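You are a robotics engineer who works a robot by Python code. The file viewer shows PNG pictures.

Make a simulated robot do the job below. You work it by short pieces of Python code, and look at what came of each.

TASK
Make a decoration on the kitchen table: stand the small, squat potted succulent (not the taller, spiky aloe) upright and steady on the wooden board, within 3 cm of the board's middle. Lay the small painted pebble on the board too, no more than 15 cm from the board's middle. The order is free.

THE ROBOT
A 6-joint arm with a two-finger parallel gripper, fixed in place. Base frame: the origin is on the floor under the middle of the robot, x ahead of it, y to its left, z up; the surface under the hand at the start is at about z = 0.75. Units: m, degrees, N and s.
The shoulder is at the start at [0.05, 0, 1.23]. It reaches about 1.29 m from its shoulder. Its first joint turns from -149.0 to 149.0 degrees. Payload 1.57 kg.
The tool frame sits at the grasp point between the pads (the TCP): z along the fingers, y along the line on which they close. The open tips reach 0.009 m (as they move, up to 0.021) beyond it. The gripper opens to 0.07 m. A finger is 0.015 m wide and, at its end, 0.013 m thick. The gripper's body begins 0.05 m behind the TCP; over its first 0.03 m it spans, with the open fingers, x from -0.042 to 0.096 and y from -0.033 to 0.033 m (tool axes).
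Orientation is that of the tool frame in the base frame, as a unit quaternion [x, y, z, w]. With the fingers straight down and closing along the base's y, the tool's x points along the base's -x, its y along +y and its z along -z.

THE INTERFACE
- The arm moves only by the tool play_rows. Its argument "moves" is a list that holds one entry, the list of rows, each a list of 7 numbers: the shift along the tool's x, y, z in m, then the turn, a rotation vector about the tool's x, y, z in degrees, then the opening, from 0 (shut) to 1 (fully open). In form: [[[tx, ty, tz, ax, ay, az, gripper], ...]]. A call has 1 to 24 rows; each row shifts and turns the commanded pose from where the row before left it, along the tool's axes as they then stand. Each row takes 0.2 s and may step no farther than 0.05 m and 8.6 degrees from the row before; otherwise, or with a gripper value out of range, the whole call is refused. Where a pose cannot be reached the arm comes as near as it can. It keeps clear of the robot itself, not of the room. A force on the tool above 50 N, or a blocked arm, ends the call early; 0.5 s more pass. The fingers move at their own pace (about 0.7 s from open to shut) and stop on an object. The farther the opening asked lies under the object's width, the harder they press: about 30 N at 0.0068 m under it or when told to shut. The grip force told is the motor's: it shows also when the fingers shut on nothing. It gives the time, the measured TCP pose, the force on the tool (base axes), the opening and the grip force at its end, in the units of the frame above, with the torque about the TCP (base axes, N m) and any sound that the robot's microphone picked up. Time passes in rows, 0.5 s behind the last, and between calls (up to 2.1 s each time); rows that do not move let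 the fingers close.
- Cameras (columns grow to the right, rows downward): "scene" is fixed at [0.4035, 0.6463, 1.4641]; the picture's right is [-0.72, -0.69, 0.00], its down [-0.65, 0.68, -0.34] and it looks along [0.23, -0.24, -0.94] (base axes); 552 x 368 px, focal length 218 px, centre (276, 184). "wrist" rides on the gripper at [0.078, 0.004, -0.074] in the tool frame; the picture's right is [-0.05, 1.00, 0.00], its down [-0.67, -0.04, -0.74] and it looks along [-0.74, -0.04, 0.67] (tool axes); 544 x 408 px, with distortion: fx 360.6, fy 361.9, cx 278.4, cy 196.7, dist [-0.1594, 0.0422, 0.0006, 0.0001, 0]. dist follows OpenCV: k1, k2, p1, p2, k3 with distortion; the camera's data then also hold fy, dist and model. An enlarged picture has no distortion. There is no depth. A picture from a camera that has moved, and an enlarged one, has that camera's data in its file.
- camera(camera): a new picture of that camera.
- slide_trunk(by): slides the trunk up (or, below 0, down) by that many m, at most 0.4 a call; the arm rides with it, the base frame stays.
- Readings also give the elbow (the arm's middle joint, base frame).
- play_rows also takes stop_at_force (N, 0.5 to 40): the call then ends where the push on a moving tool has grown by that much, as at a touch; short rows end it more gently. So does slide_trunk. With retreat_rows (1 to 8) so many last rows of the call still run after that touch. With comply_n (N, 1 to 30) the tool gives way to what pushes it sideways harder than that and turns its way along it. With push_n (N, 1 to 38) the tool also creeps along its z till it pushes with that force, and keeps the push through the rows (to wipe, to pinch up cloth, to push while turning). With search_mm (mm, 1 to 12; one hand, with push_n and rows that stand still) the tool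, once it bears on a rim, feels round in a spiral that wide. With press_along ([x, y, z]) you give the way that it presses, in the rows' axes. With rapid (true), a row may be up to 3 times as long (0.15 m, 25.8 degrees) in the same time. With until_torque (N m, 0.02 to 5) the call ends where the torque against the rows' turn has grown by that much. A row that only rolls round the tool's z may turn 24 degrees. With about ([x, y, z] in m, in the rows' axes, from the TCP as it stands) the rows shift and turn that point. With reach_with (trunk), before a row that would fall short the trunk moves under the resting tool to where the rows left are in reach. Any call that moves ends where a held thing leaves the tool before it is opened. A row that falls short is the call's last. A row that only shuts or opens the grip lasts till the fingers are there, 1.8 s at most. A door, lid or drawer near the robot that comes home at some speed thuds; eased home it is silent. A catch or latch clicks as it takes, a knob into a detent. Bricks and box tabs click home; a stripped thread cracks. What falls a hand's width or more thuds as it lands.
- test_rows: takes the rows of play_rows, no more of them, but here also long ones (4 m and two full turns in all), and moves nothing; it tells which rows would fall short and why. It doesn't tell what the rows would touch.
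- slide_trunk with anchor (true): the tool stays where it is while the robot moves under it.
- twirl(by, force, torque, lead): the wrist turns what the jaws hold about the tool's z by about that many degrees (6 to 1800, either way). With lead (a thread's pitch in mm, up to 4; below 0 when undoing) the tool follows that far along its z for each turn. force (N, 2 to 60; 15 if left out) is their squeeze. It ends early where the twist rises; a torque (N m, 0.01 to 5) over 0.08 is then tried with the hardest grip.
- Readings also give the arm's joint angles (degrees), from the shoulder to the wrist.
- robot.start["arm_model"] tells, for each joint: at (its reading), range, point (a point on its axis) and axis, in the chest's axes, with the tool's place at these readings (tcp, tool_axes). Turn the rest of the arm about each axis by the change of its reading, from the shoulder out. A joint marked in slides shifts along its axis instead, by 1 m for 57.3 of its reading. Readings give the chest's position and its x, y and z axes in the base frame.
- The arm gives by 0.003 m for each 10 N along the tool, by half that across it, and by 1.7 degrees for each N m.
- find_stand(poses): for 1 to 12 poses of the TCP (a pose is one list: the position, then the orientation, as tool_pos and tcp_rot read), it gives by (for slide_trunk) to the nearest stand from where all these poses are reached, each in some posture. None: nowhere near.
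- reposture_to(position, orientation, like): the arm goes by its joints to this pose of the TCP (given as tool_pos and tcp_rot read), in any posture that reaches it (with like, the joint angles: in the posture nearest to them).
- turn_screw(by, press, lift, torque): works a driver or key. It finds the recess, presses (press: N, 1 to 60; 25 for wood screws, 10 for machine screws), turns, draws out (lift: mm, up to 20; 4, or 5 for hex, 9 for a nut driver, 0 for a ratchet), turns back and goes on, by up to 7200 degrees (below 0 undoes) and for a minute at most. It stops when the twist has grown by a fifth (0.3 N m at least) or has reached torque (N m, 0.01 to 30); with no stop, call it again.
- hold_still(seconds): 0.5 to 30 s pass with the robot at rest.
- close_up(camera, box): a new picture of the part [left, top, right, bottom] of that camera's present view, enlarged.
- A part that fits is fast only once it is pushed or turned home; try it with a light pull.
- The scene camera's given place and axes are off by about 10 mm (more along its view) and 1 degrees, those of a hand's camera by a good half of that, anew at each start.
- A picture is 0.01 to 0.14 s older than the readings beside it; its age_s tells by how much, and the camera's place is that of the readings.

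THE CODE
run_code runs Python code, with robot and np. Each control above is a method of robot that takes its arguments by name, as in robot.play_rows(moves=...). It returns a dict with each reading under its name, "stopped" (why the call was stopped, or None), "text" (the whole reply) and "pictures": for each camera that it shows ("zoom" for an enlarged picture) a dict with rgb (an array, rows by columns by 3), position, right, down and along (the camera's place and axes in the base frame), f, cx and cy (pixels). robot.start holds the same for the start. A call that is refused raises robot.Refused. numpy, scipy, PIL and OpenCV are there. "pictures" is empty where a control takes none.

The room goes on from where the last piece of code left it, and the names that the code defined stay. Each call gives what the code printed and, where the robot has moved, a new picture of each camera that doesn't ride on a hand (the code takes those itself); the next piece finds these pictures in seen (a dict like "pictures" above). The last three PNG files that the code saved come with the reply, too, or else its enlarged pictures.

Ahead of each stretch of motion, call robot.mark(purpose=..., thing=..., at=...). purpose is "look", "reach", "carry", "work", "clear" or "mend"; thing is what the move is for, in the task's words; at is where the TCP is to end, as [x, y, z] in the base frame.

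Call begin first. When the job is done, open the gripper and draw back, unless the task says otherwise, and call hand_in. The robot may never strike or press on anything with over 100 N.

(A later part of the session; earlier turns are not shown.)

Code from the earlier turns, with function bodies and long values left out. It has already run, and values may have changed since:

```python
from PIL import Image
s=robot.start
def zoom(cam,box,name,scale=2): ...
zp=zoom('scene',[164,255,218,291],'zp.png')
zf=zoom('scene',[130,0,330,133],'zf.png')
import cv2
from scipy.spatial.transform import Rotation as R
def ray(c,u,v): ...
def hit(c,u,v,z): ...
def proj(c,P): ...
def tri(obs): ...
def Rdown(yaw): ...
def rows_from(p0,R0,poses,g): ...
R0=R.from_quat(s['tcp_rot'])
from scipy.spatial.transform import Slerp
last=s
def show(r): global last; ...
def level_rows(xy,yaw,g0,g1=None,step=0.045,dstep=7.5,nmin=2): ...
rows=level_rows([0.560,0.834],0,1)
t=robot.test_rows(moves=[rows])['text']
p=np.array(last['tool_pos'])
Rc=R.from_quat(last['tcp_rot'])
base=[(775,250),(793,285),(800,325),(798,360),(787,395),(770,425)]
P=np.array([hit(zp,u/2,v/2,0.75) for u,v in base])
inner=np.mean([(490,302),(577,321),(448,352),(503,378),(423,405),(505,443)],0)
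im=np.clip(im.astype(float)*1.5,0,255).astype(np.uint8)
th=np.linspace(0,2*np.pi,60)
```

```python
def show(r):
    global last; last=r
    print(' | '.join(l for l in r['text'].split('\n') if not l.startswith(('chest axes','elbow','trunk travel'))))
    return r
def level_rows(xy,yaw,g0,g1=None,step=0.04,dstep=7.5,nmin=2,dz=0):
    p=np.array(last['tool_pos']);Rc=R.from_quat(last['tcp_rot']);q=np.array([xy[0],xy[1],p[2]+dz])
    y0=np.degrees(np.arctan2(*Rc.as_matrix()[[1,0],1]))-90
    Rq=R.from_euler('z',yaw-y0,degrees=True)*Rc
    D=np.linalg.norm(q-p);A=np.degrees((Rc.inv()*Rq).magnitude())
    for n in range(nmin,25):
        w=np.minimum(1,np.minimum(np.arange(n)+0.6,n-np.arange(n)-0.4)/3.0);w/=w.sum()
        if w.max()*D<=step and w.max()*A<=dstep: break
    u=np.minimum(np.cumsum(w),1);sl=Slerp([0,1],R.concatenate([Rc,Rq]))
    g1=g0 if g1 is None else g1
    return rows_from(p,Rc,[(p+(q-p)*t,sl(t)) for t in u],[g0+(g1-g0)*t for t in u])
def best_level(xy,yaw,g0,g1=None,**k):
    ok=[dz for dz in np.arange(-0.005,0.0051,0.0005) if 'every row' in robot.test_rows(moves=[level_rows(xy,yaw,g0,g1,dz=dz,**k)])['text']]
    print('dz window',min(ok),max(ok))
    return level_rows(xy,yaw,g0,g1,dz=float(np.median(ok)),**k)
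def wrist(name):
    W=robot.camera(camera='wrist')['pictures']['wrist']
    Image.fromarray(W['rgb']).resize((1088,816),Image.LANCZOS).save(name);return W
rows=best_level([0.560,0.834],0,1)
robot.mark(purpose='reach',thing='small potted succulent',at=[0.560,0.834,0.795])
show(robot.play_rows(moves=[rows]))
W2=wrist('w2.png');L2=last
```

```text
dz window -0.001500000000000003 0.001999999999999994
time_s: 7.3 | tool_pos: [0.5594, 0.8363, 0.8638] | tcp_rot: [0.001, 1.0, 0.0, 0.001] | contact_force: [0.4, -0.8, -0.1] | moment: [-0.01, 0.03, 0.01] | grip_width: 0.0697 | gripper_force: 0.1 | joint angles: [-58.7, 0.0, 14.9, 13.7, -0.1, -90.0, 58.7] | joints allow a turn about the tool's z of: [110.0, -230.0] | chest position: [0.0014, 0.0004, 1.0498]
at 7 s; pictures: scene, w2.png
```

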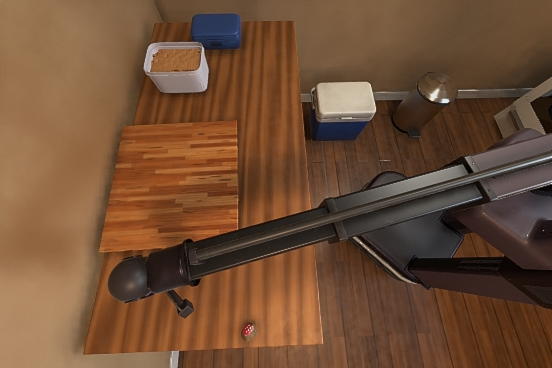

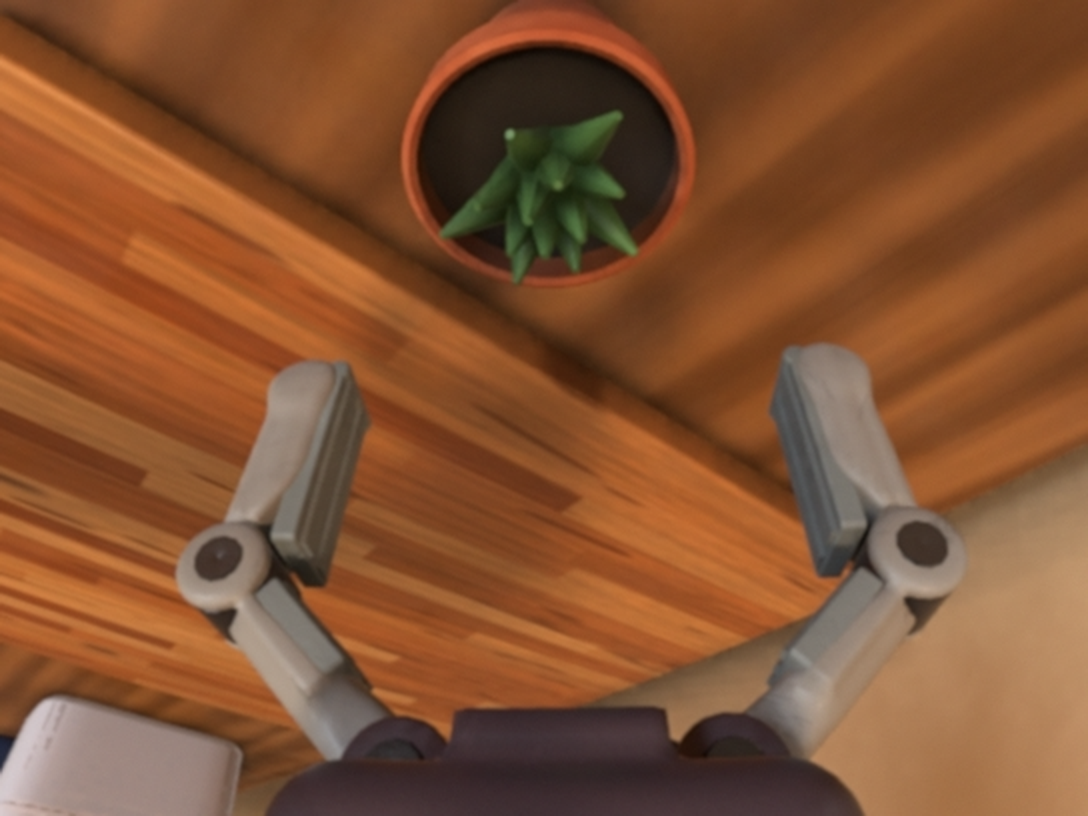

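```python
def circ(pts):
    A=np.c_[2*pts[:,:2],np.ones(len(pts))];sol=np.linalg.lstsq(A,(pts[:,:2]**2).sum(1),rcond=None)[0]
    rr=np.sqrt(sol[2]+sol[0]**2+sol[1]**2);return sol[:2],2*rr,np.std(np.linalg.norm(pts[:,:2]-sol[:2],axis=1))
def h2(u,v): return (u+0.5)/2-0.5,(v+0.5)/2-0.5
rim=[(401,160),(415,215),(460,263),(552,289),(620,274),(672,227),(696,160),(683,103),(640,55),(545,29),(455,58),(414,108)]
for z in (0.795,0.80,0.805,0.81):
    print(z,circ(np.array([hit(W2,*h2(u,v),z) for u,v in rim])))
print('leaf tips')
for a,b in (((597,216),(444,235)),((605,437),(510,134)),((506,560),(618,115)),((337,416),(634,252)),((453,242),(518,281)),((424,489),(622,193))):
    print(tri([(zp,*h2(*a)),(W2,*h2(*b))]))
p=np.array(L2['tool_pos']);Rc=R.from_quat(L2['tcp_rot'])
print('cam in tool',Rc.inv().apply(W2['position']-p))
tp=np.array([[0.0075,-0.035,0.009],[-0.0075,-0.035,0.009],[0.0075,0.035,0.009],[-0.0075,0.035,0.009]])
print(proj(W2,p+Rc.apply(tp))*2+0.5)
for (u,v),x in (((347,362),.0075),((369,422),-.0075),((783,349),.0075),((769,409),-.0075),((219,557),.0085),((922,543),.0085),((325,583),-.0075),((817,573),-.0075)):
    o,d=ray(W2,*h2(u,v));o=Rc.inv().apply(o-p);d=Rc.inv().apply(d);print(o+d*(x-o[0])/d[0])
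zw=zoom('wrist',[170,0,380,158],'zw.png')
zl=zoom('wrist',[70,160,270,310],'zl.png')
zr=zoom('wrist',[320,160,520,310],'zr.png')
```

```text
0.795 (array([0.5672, 0.8345]), np.float64(0.06616779268840783), np.float64(0.0002756084982927318))
0.8 (array([0.5642, 0.8347]), np.float64(0.06384448536086272), np.float64(0.00026593123360552))
0.805 (array([0.5611, 0.8349]), np.float64(0.06152117803331898), np.float64(0.00025625396891827023))
0.81 (array([0.5581, 0.8351]), np.float64(0.05919787070577674), np.float64(0.0002465767042310123))
leaf tips
(array([0.5656, 0.8124, 0.8163]), [0.0013347133303763645, 0.0013347133303764104])
(array([0.5425, 0.8285, 0.8191]), [0.00129278398789785, 0.0012927839878980913])
(array([0.5403, 0.8475, 0.8184]), [0.0013691470557499494, 0.0013691470557498657])
(array([0.5695, 0.8509, 0.8207]), [0.0008386873521235084, 0.0008386873521235968])
(array([0.5758, 0.8269, 0.8201]), [0.0010549045808777961, 0.0010549045808779564])
(array([0.5536, 0.848 , 0.8232]), [0.0011716335505118337, 0.0011716335505117428])
cam in tool [ 0.0784  0.0045 -0.0738]
[[325.672  308.6051]
 [350.5452 375.152 ]
 [783.1149 289.9905]
 [767.5319 359.7483]]
[ 0.0075 -0.0291 -0.0028]
[-0.0075 -0.0299 -0.0015]
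[ 0.0075  0.0323 -0.0035]
[-0.0075  0.0331 -0.0016]
[ 0.0085 -0.0383 -0.0346]
[ 0.0085  0.0414 -0.0353]
[-0.0075 -0.0314 -0.0296]
[-0.0075  0.0343 -0.03  ]
zw.png (410, 544, 3) {'position': array([0.4809, 0.841 , 0.9374]), 'right': array([0.0543, 0.9985, 0.0007]), 'down': array([ 0.6639, -0.0367,  0.747 ]), 'along': array([ 0.7459, -0.0401, -0.6649]), 'f': 866.0, 'cx': 280.9, 'cy': 502.2, 'age_s': 0.049}
zl.png (410, 544, 3) {'position': array([0.4809, 0.841 , 0.9374]), 'right': array([0.0543, 0.9985, 0.0007]), 'down': array([ 0.6639, -0.0367,  0.747 ]), 'along': array([ 0.7459, -0.0401, -0.6649]), 'f': 911.1, 'cx': 565.2, 'cy': 100.7, 'age_s': 0.049}
zr.png (410, 544, 3) {'position': array([0.4809, 0.841 , 0.9374]), 'right': array([0.0543, 0.9985, 0.0007]), 'down': array([ 0.6639, -0.0367,  0.747 ]), 'along': array([ 0.7459, -0.0401, -0.6649]), 'f': 882.1, 'cx': -102.3, 'cy': 102.3, 'age_s': 0.049}
at 7 s; pictures: zw.png, zl.png, zr.png
```

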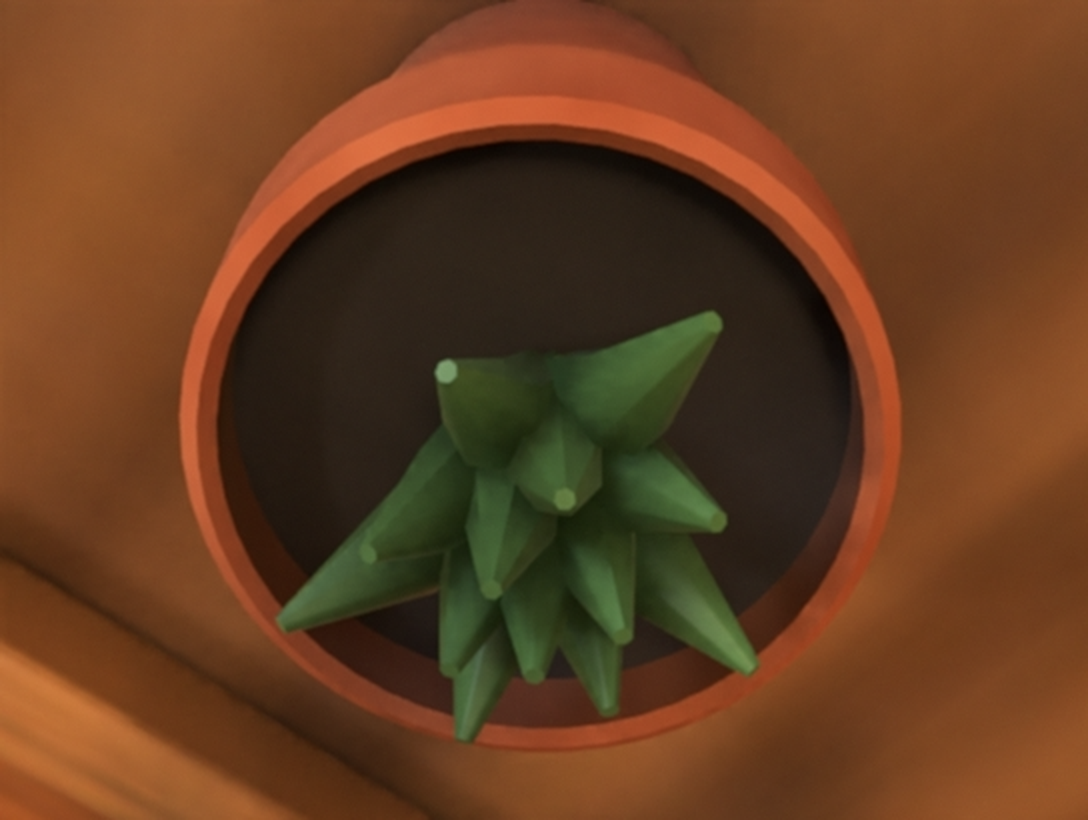

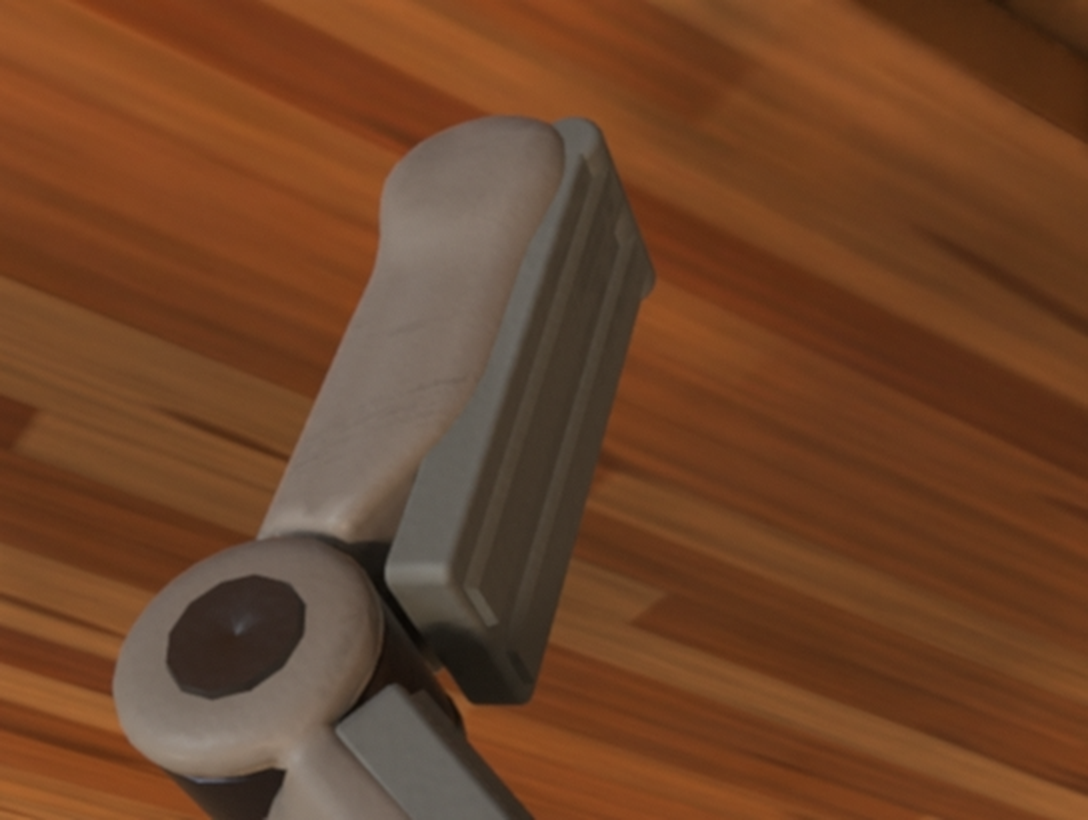

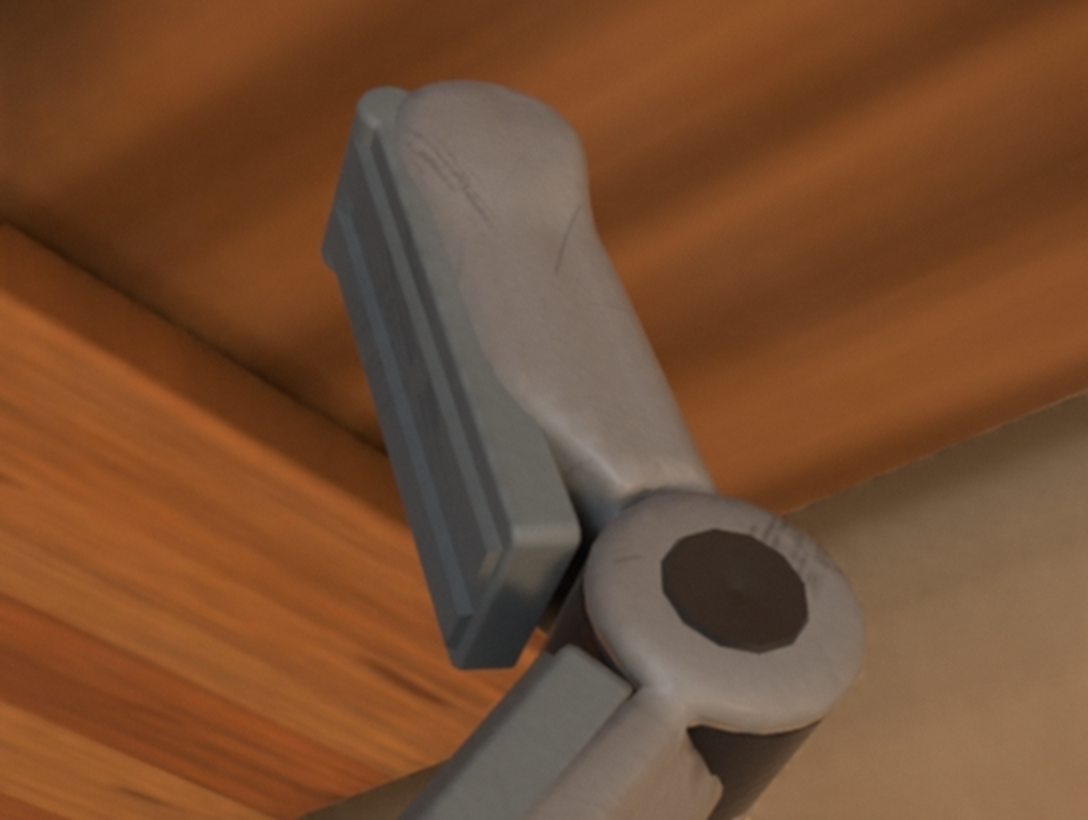

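```python
im=cv2.resize(zf['rgb'],None,fx=4,fy=4,interpolation=cv2.INTER_CUBIC)
im=np.clip(im.astype(float)*1.6,0,255).astype(np.uint8)
tp=np.array([[x,sg*y,0.009] for x in(-.0075,.0075) for y in (.035,.048) for sg in(-1,1)])
for u,v in (proj(zf,np.array([0.6826,0.3186,1.0438])+R0.apply(tp))+0.0)*4: cv2.circle(im,(int(u),int(v)),2,(0,255,255),-1)
Image.fromarray(im[550:1100,1400:2200]).resize((1200,825)).save('fit.png')
pts={}
for n,(a,b) in dict(tipnear=((598,122),(362,95)),tipfar=((655,277),(322,250)),rearnear=((450,575),(513,535)),rearfar=((528,700),(453,665)),joint=((238,634),(735,590)),padnear=((469,590),(497,553))).items():
    o,d1=ray(zl,*h2(*a));o,d2=ray(zr,*h2(*b));o=Rc.inv().apply(o-p);d1=Rc.inv().apply(d1);d2=Rc.inv().apply(d2)
    d1/=np.hypot(d1[0],d1[2]);d2/=np.hypot(d2[0],d2[2]);t=0.0697/(d2[1]-d1[1])
    print(n,o+t*(d1+d2)/2,t*(d2-d1))
rimz=[(180,420),(200,535),(280,655),(400,725),(555,750),(700,720),(810,635),(880,520),(902,420),(880,310),(810,205),(690,122),(540,96),(390,128),(275,205),(205,305)]
for z in (0.80,0.805,0.81): print(z,circ(np.array([hit(zw,*h2(u,v),z) for u,v in rimz])))
```

```text
tipnear [-0.0023  0.0016  0.0064] [-0.0003  0.0697 -0.0004]
tipfar [-0.0173  0.0015  0.0061] [-0.0003  0.0697 -0.0003]
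rearnear [ 0.0002  0.0014 -0.0273] [-0.0002  0.0697 -0.0003]
rearfar [-0.0131  0.0013 -0.0275] [-0.0002  0.0697 -0.0004]
joint [ 0.0172  0.0021 -0.0399] [-0.0003  0.0697 -0.0005]
padnear [-0.0024  0.0014 -0.0267] [-0.0002  0.0697 -0.0004]
0.8 (array([0.5642, 0.8346]), np.float64(0.0633545321242935), np.float64(0.0002999816697886316))
0.805 (array([0.5611, 0.8348]), np.float64(0.061049054245010705), np.float64(0.00028906530625923095))
0.81 (array([0.5581, 0.835 ]), np.float64(0.058743576365654304), np.float64(0.000278148942729807))
at 7 s; pictures: fit.png
```

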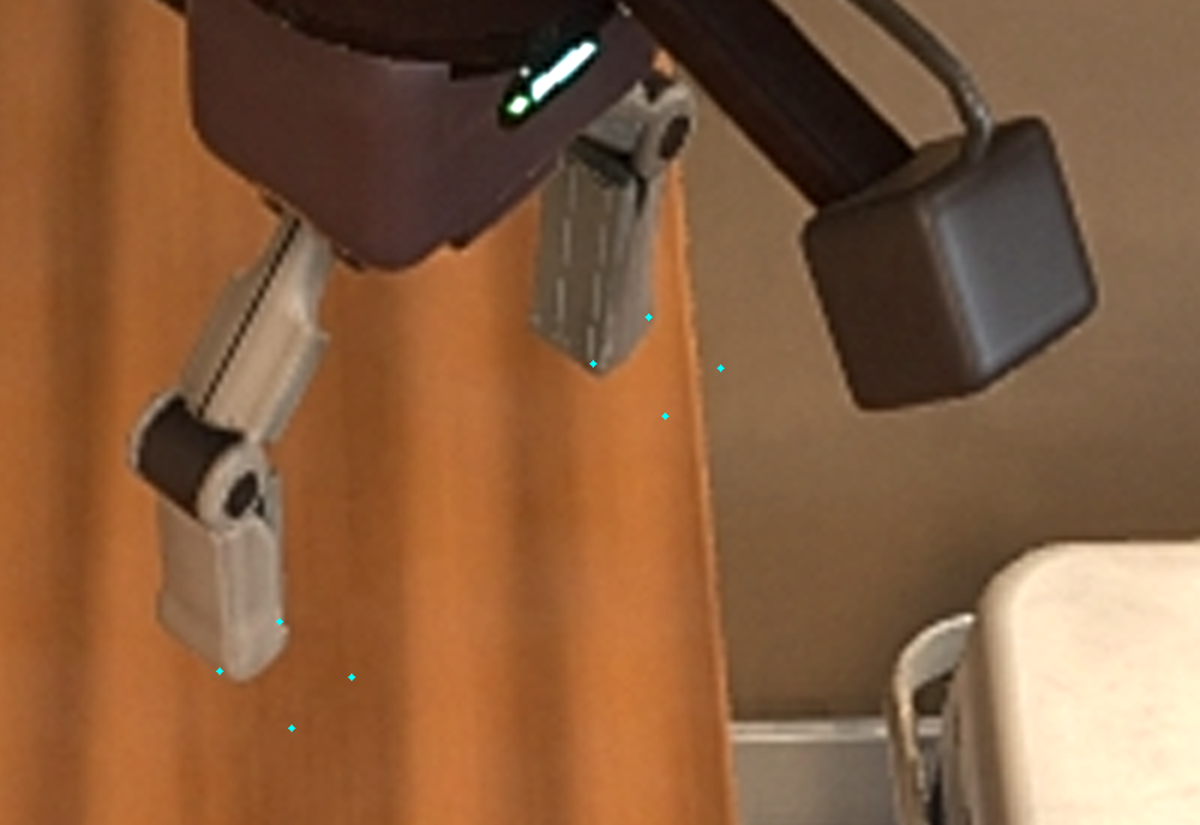

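```python
robot.mark(purpose='reach',thing='small potted succulent',at=[0.5537,0.8335,0.791])
show(robot.play_rows(moves=[level_rows([0.5537,0.8335],0,1)]))
L3=last;W3=wrist('w3.png')
zw3=zoom('wrist',[170,0,380,158],'zw.png')
def rimfit(zc,c0,z,r0=0.0308):
    im=zc['rgb'].astype(float);sc=cv2.GaussianBlur(im[...,0]/(im[...,1]+8)*40+im[...,0]*0.5,(0,0),0.8).astype(np.float32);P=[]
    for a in np.radians(np.arange(0,360,6)):
        rr=np.linspace(r0-0.0015,r0+0.003,60);X=np.c_[c0[0]+rr*np.cos(a),c0[1]+rr*np.sin(a),z+0*rr];uv=proj(zc,X).astype(np.float32)
        v=cv2.remap(sc,uv[None,:,0].copy(),uv[None,:,1].copy(),cv2.INTER_LINEAR)[0];P.append(X[np.argmin(np.gradient(v))])
    P=np.array(P)
    for _ in range(3):
        c,d,e=circ(P);P=P[abs(np.linalg.norm(P[:,:2]-c,axis=1)-d/2)<1.7*e]
    return circ(P),len(P)
print(rimfit(zw,[0.5611,0.8348],0.805));print(rimfit(zw3,[0.5611,0.8348],0.805))
```

```text
time_s: 7.9 | tool_pos: [0.5537, 0.8336, 0.8633] | tcp_rot: [0.001, 1.0, 0.0, 0.001] | contact_force: [-0.3, 0.4, -0.5] | moment: [-0.03, 0.02, 0.02] | grip_width: 0.0697 | gripper_force: 0.1 | joint angles: [-58.9, 0.0, 14.7, 13.6, -0.1, -89.9, 58.9] | joints allow a turn about the tool's z of: [110.0, -230.0] | chest position: [0.0014, 0.0004, 1.0498]
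zw.png (410, 544, 3) {'position': array([0.4748, 0.8381, 0.9378]), 'right': array([0.0529, 0.9986, 0.0007]), 'down': array([ 0.6661, -0.0357,  0.745 ]), 'along': array([ 0.7439, -0.039 , -0.6671]), 'f': 866.0, 'cx': 280.9, 'cy': 502.2, 'age_s': 0.029}
((array([0.561 , 0.8349]), np.float64(0.061193913936094683), np.float64(0.00017845410113962563)), 47)
((array([0.5608, 0.8349]), np.float64(0.06121391078801492), np.float64(7.747044455703404e-05)), 45)
at 8 s; pictures: scene, w3.png, zw.png
```

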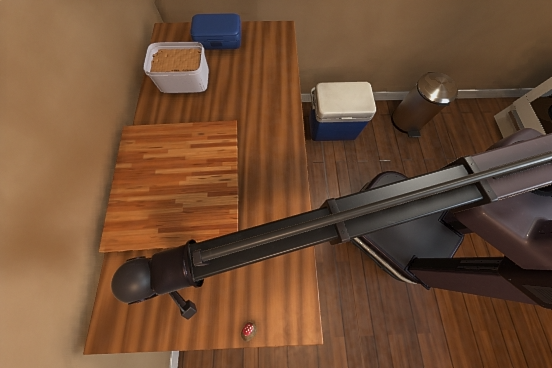

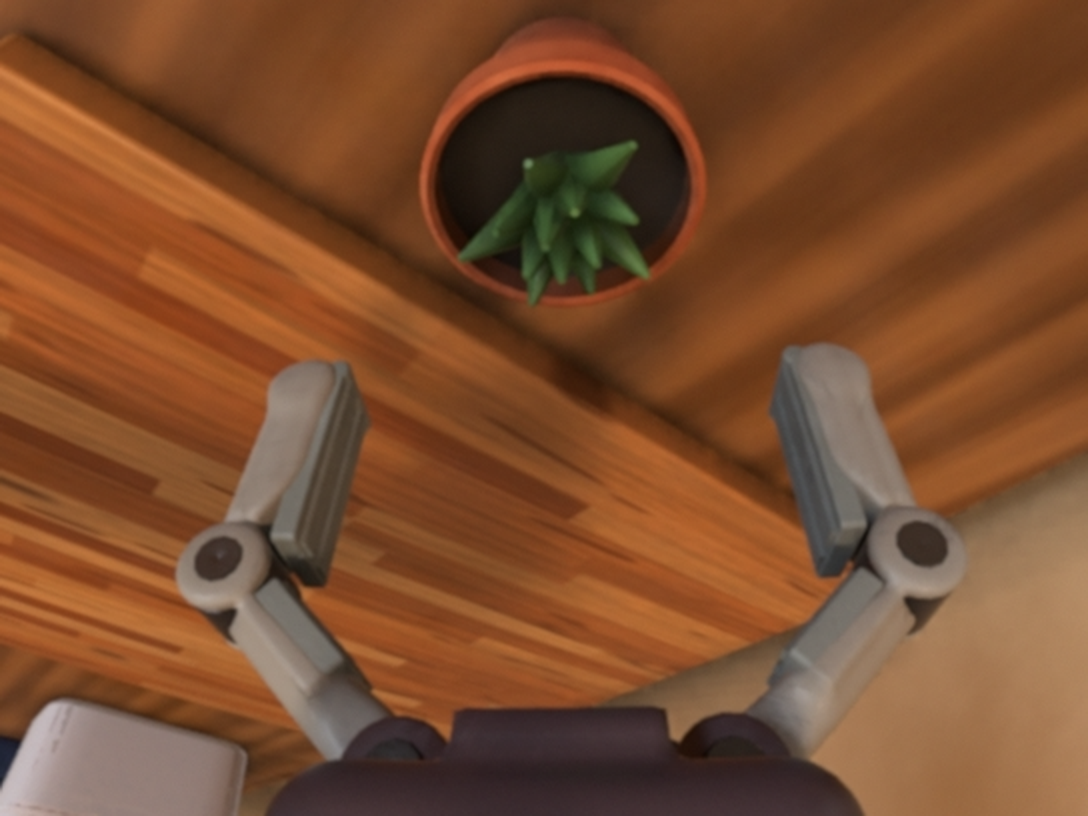

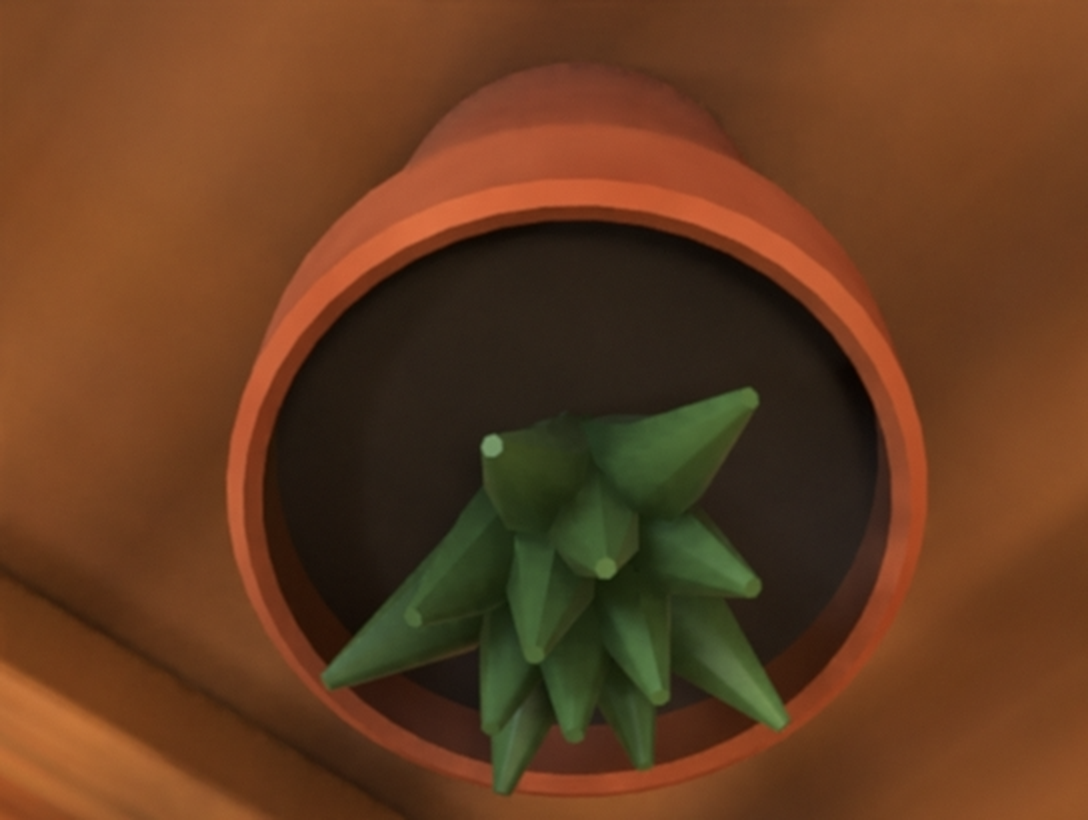

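```python
show(robot.slide_trunk(by=0.791-0.8637,stop_at_force=5))
L4=last;W4=wrist('w4.png')
zw4=zoom('wrist',[110,110,450,365],'zw.png')
for z in (0.80,0.805,0.81): print(z,rimfit(zw4,[0.5608+(0.805-z)*1.4,0.8349],z,r0=0.0306*(0.865-z)/0.06))
```

```text
time_s: 12.9 | tool_pos: [0.5535, 0.8351, 0.7906] | tcp_rot: [0.001, 1.0, 0.0, 0.001] | contact_force: [0.0, 0.2, 0.1] | moment: [0.0, 0.05, -0.03] | grip_width: 0.0697 | gripper_force: 0.0 | joint angles: [-58.9, 0.0, 14.7, 13.6, 0.0, -90.0, 58.9] | chest position: [-0.0019, 0.0004, 0.9778]
zw.png (410, 544, 3) {'position': array([0.4754, 0.8367, 0.864 ]), 'right': array([0.0526, 0.9986, 0.0004]), 'down': array([ 0.6647, -0.0353,  0.7463]), 'along': array([ 0.7452, -0.0389, -0.6657]), 'f': 537.0, 'cx': 269.2, 'cy': 138.1, 'age_s': 0.046}
0.8 ((array([0.5673, 0.8337]), np.float64(0.06767883765744329), np.float64(0.000943555616497688)), 49)
0.805 ((array([0.5608, 0.834 ]), np.float64(0.06351728216212156), np.float64(0.00108635413891158)), 52)
0.81 ((array([0.5531, 0.8348]), np.float64(0.05825836915247616), np.float64(0.0009379183385497486)), 48)
at 13 s; pictures: scene, w4.png, zw.png
```

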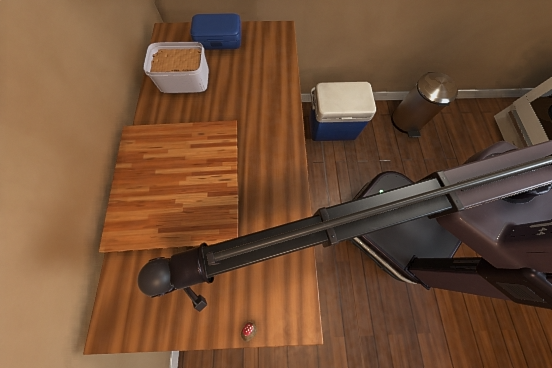

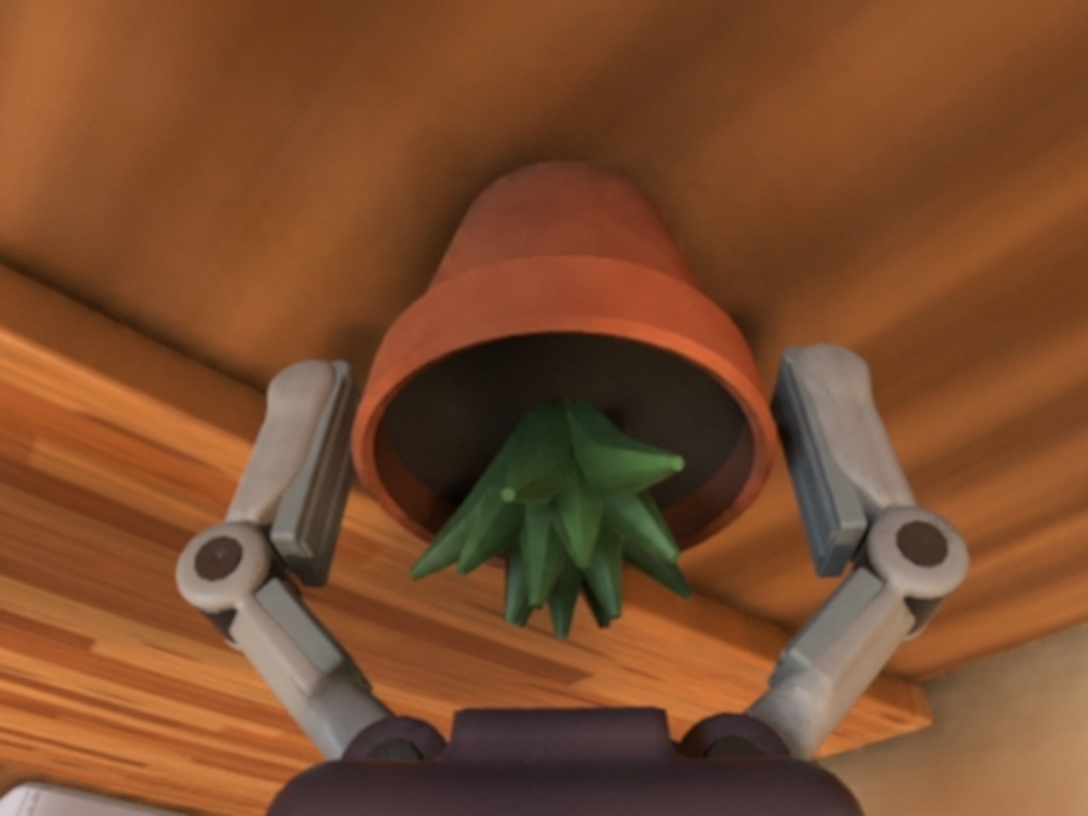

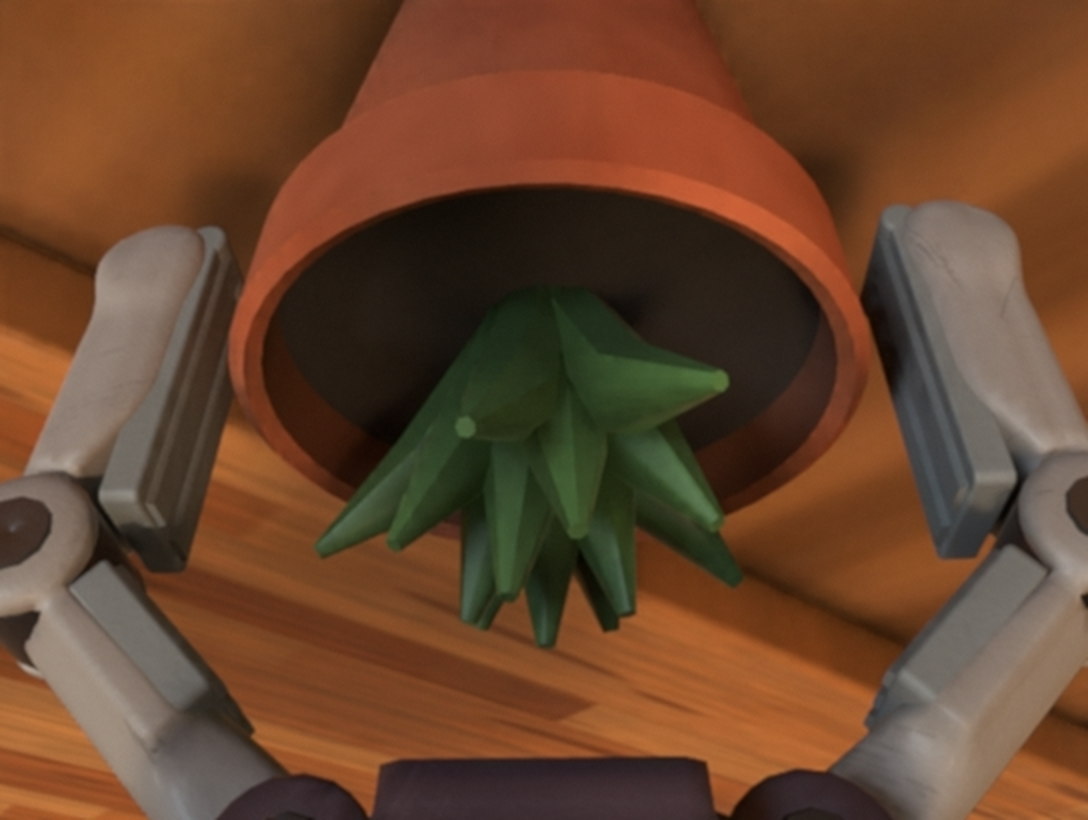

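```python
rim4=[(228,355),(243,290),(290,238),(400,181),(540,158),(680,170),(790,217),(850,280),(870,345),(850,420),(780,485),(740,506),(340,497),(270,445),(238,400)]
for z in (0.803,0.805,0.807,0.809,0.811):
    print(z,circ(np.array([hit(zw4,*h2(u,v),z) for u,v in rim4])), rimfit(zw3,[0.5608+(0.805-z)*0.65,0.8349],z,r0=0.0306*(0.9378-z)/0.1328)[0])
for a,b in (((490,445),(465,427)),((749,397),(720,380)),((330,680),(322,548)),((779,721),(733,579)),((604,568),(577,531))):
    print(tri([(zw3,*h2(*a)),(zw4,*h2(*b))]))
```

```text
0.803 (array([0.5605, 0.8333]), np.float64(0.061010643001511024), np.float64(0.00013074109397554374)) (array([0.5621, 0.8349]), np.float64(0.0621160504001533), np.float64(0.00011429868511115758))
0.805 (array([0.5578, 0.8334]), np.float64(0.059010294050633016), np.float64(0.00012645450073045078)) (array([0.5608, 0.8349]), np.float64(0.06120320684987451), np.float64(9.714275442738973e-05))
0.807 (array([0.555 , 0.8335]), np.float64(0.057009945099782085), np.float64(0.0001221679074853595)) (array([0.5595, 0.835 ]), np.float64(0.060275864793067006), np.float64(9.4234795419902e-05))
0.809 (array([0.5522, 0.8337]), np.float64(0.05500959614891678), np.float64(0.00011788131424022646)) (array([0.5582, 0.835 ]), np.float64(0.05937486233642348), np.float64(9.471783500494894e-05))
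0.811 (array([0.5494, 0.8338]), np.float64(0.05300924719805225), np.float64(0.00011359472099516594)) (array([0.5569, 0.8351]), np.float64(0.05847499238450106), np.float64(0.00014403916284012923))
(array([0.5443, 0.8282, 0.8177]), [0.0007741375116635263, 0.0007741375116635847])
(array([0.5434, 0.848 , 0.8145]), [0.0008466693625897066, 0.000846669362589763])
(array([0.5673, 0.8121, 0.8155]), [0.0008070871125472633, 0.000807087112547239])
(array([0.5735, 0.8513, 0.8165]), [0.0008985676494779953, 0.0008985676494778638])
(array([0.5529, 0.8365, 0.8221]), [0.0008041591126925454, 0.0008041591126924874])
at 13 s; pictures: none, as the robot has not moved
```

```python
GP=0.8
robot.mark(purpose='reach',thing='small potted succulent',at=[0.5537,0.8335,0.791])
show(robot.play_rows(moves=[[[0,0,0,0,0,0,GP]]]))
Wg=wrist('wg.png')
if last['gripper_force']>10 and last['grip_width']>0.057:
    robot.mark(purpose='carry',thing='small potted succulent',at=[0.829,0.687,0.810])
    show(robot.slide_trunk(by=0.045))
    W5=wrist('w5.png')
```

```text
time_s: 14.1 | tool_pos: [0.5533, 0.8349, 0.7911] | tcp_rot: [-0.002, 1.0, -0.001, 0.0] | contact_force: [0.5, -0.5, 4.4] | mean force: [0.37, -0.24, 2.23] | moment: [0.0, -0.01, -0.01] | grip_width: 0.0612 | gripper_force: 17.6 | joint angles: [-58.9, 0.0, 14.7, 13.6, -0.1, -89.9, 58.6] | joints allow a turn about the tool's z of: [110.0, -230.0] | chest position: [-0.0021, 0.0001, 0.9779]
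time_s: 15.3 | tool_pos: [0.5524, 0.8333, 0.8366] | tcp_rot: [-0.002, 1.0, -0.001, 0.0] | contact_force: [-0.5, 0.2, 0.6] | moment: [0.01, -0.01, 0.0] | grip_width: 0.0622 | gripper_force: 0.1 | joint angles: [-58.9, 0.0, 14.7, 13.6, -0.1, -89.9, 58.6] | chest position: [0.0008, -0.0001, 1.0223]
at 15 s; pictures: scene, wg.png, w5.png
```

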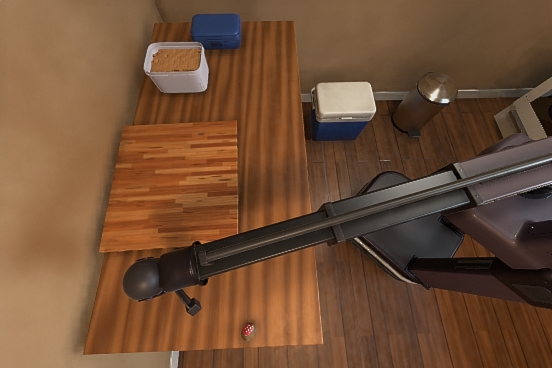

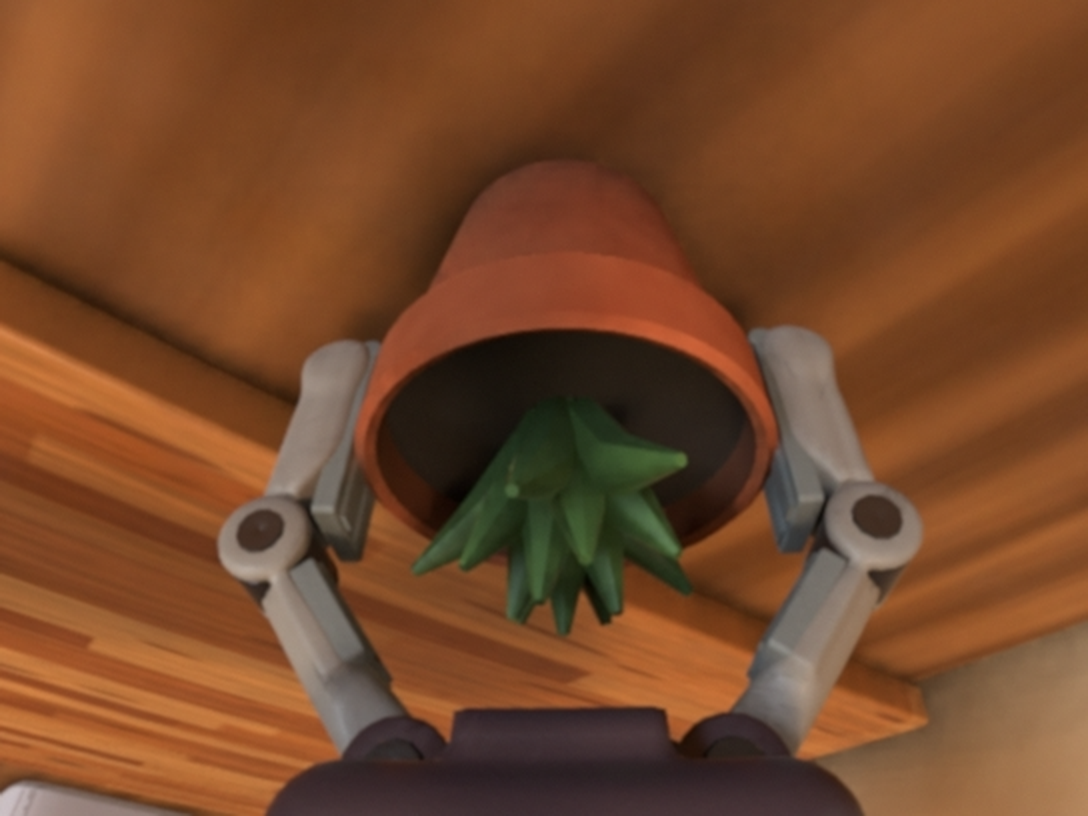

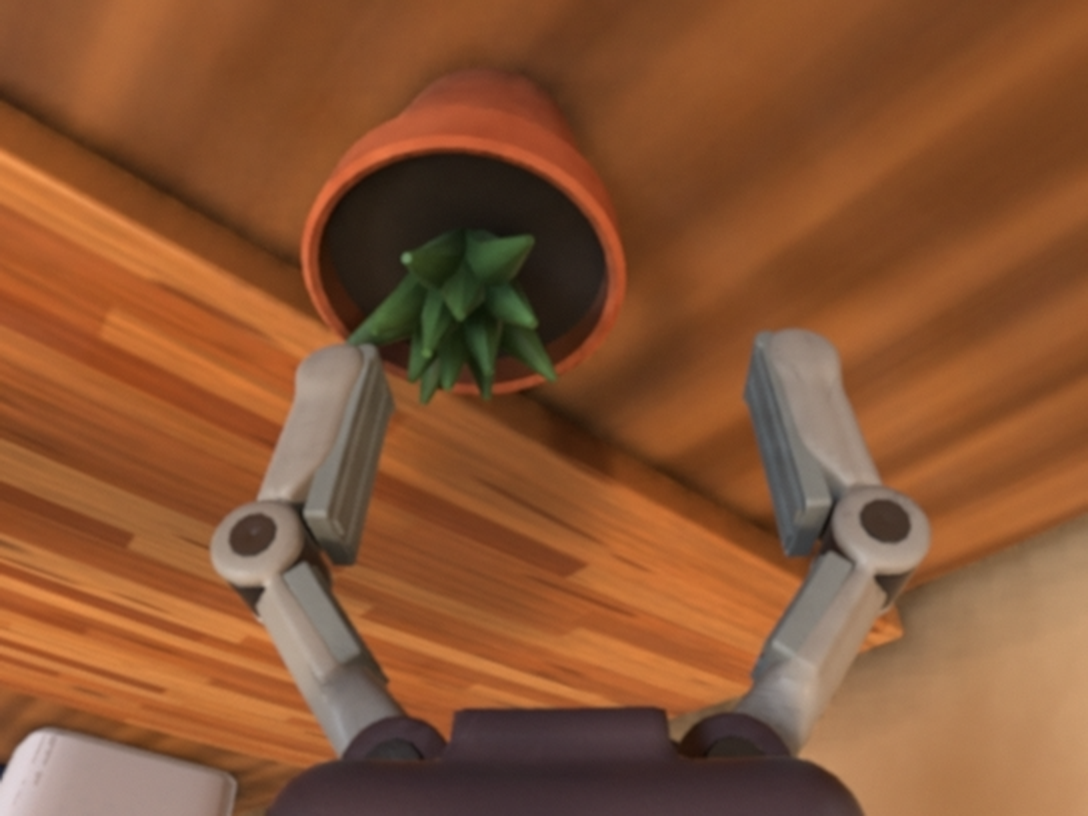

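```python
print(last['text'],last['stopped'])
r=robot.camera(camera='wrist');print(r['text'])
W6=wrist('w6.png')
zw6=zoom('wrist',[100,10,400,235],'zw.png')
```

```text
time_s: 15.3
tool_pos: [0.5524, 0.8333, 0.8366]
tcp_rot: [-0.002, 1.0, -0.001, 0.0]
contact_force: [-0.5, 0.2, 0.6]
moment: [0.01, -0.01, 0.0]
grip_width: 0.0622
gripper_force: 0.1
joint angles: [-58.9, 0.0, 14.7, 13.6, -0.1, -89.9, 58.6]
elbow: [0.5014, 0.7473, 1.0229]
trunk travel left (down, up): [-0.518, 0.452]
chest position: [0.0008, -0.0001, 1.0223]
chest axes: [[1.0, 0.0, 0.0001], [0.0, 1.0, -0.0001], [-0.0001, 0.0001, 1.0]] None
taken
zw.png (410, 544, 3) {'position': array([0.4755, 0.8371, 0.9088]), 'right': array([0.0485, 0.9989, 0.0002]), 'down': array([ 0.6655, -0.0324,  0.7457]), 'along': array([ 0.7449, -0.036 , -0.6662]), 'f': 605.7, 'cx': 326.3, 'cy': 341.6, 'age_s': 0.031}
at 15 s; pictures: w6.png, zw.png
```

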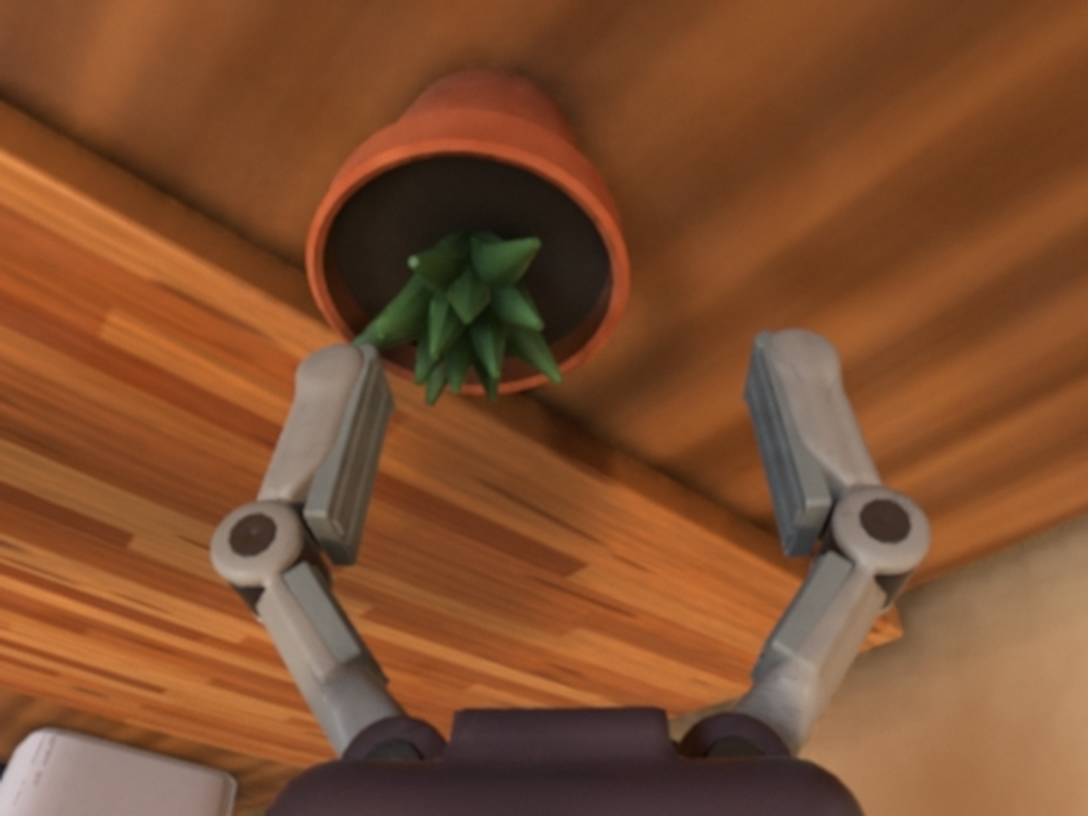

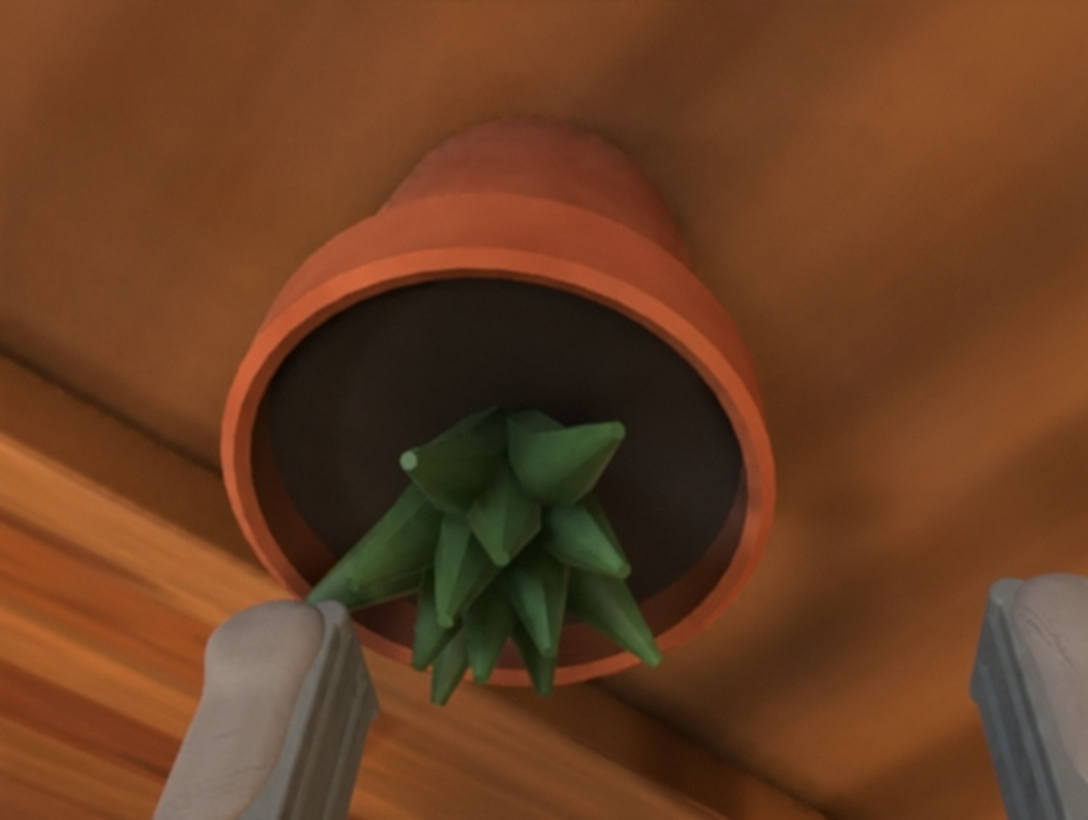

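```python
rim6=[(220,440),(235,375),(280,315),(370,265),(480,248),(590,263),(690,320),(755,400),(776,490),(755,570),(700,635),(600,678),(520,686),(370,645),(280,585),(235,515)]
for z in (0.799,0.801,0.803):
    c6=circ(np.array([hit(zw6,*h2(u,v),z) for u,v in rim6]));c4=circ(np.array([hit(zw4,*h2(u,v),z) for u,v in rim4]))
    print(z,c6,c4,c6[0]-zw6['position'][:2],c4[0]-zw4['position'][:2])
W7=robot.camera(camera='wrist')['pictures']['wrist']
print(np.abs(cv2.GaussianBlur(W7['rgb'].astype(float)-W6['rgb'],(0,0),2)).max())
```

```text
0.799 (array([0.5658, 0.8154]), np.float64(0.0637974568989335), np.float64(0.000267006330917353)) (array([0.5661, 0.8331]), np.float64(0.06501134090328023), np.float64(0.00013931428046574178)) [ 0.0903 -0.0217] [ 0.0907 -0.0036]
0.801 (array([0.5642, 0.8158]), np.float64(0.06263539028875552), np.float64(0.0002621428276218834)) (array([0.5633, 0.8332]), np.float64(0.06301099195238886), np.float64(0.00013502768722064762)) [ 0.0887 -0.0213] [ 0.0879 -0.0035]
0.803 (array([0.5625, 0.8162]), np.float64(0.061473323678567754), np.float64(0.0002572793243265107)) (array([0.5605, 0.8333]), np.float64(0.061010643001511024), np.float64(0.00013074109397554374)) [ 0.087  -0.0209] [ 0.0851 -0.0034]
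1.2330018037871024
at 15 s; pictures: none, as the robot has not moved
```

```python
p=np.array(last['tool_pos']);tgt=p[:2]+[0.0006,-0.0183]
robot.mark(purpose='mend',thing='small potted succulent',at=[float(tgt[0]),float(tgt[1]),0.791])
show(robot.play_rows(moves=[level_rows(tgt,0,1,nmin=3)]))
W8=wrist('w8.png')
zw8=zoom('wrist',[130,10,430,235],'zw.png')
f=rimfit(zw8,[0.5642,0.8158],0.801,r0=0.0312);print(f,f[0][0]-zw8['position'][:2])
```

```text
time_s: 16.4 | tool_pos: [0.5547, 0.8159, 0.836] | tcp_rot: [-0.002, 1.0, -0.001, 0.0] | contact_force: [-0.5, -1.2, 0.1] | moment: [0.01, 0.03, 0.01] | grip_width: 0.0699 | gripper_force: 0.0 | joint angles: [-58.3, 0.0, 14.3, 13.1, -0.1, -89.9, 58.0] | joints allow a turn about the tool's z of: [110.0, -230.0] | chest position: [0.0008, -0.0001, 1.0223]
zw.png (410, 544, 3) {'position': array([0.4769, 0.8188, 0.9096]), 'right': array([0.047 , 0.9989, 0.0007]), 'down': array([ 0.6648, -0.0317,  0.7463]), 'along': array([ 0.7456, -0.0346, -0.6656]), 'f': 607.7, 'cx': 268.9, 'cy': 340.5, 'age_s': 0.04}
((array([0.5657, 0.8154]), np.float64(0.06315043564512754), np.float64(0.00014451032821279116)), 47) [ 0.0888 -0.0034]
at 16 s; pictures: scene, w8.png, zw.png
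```

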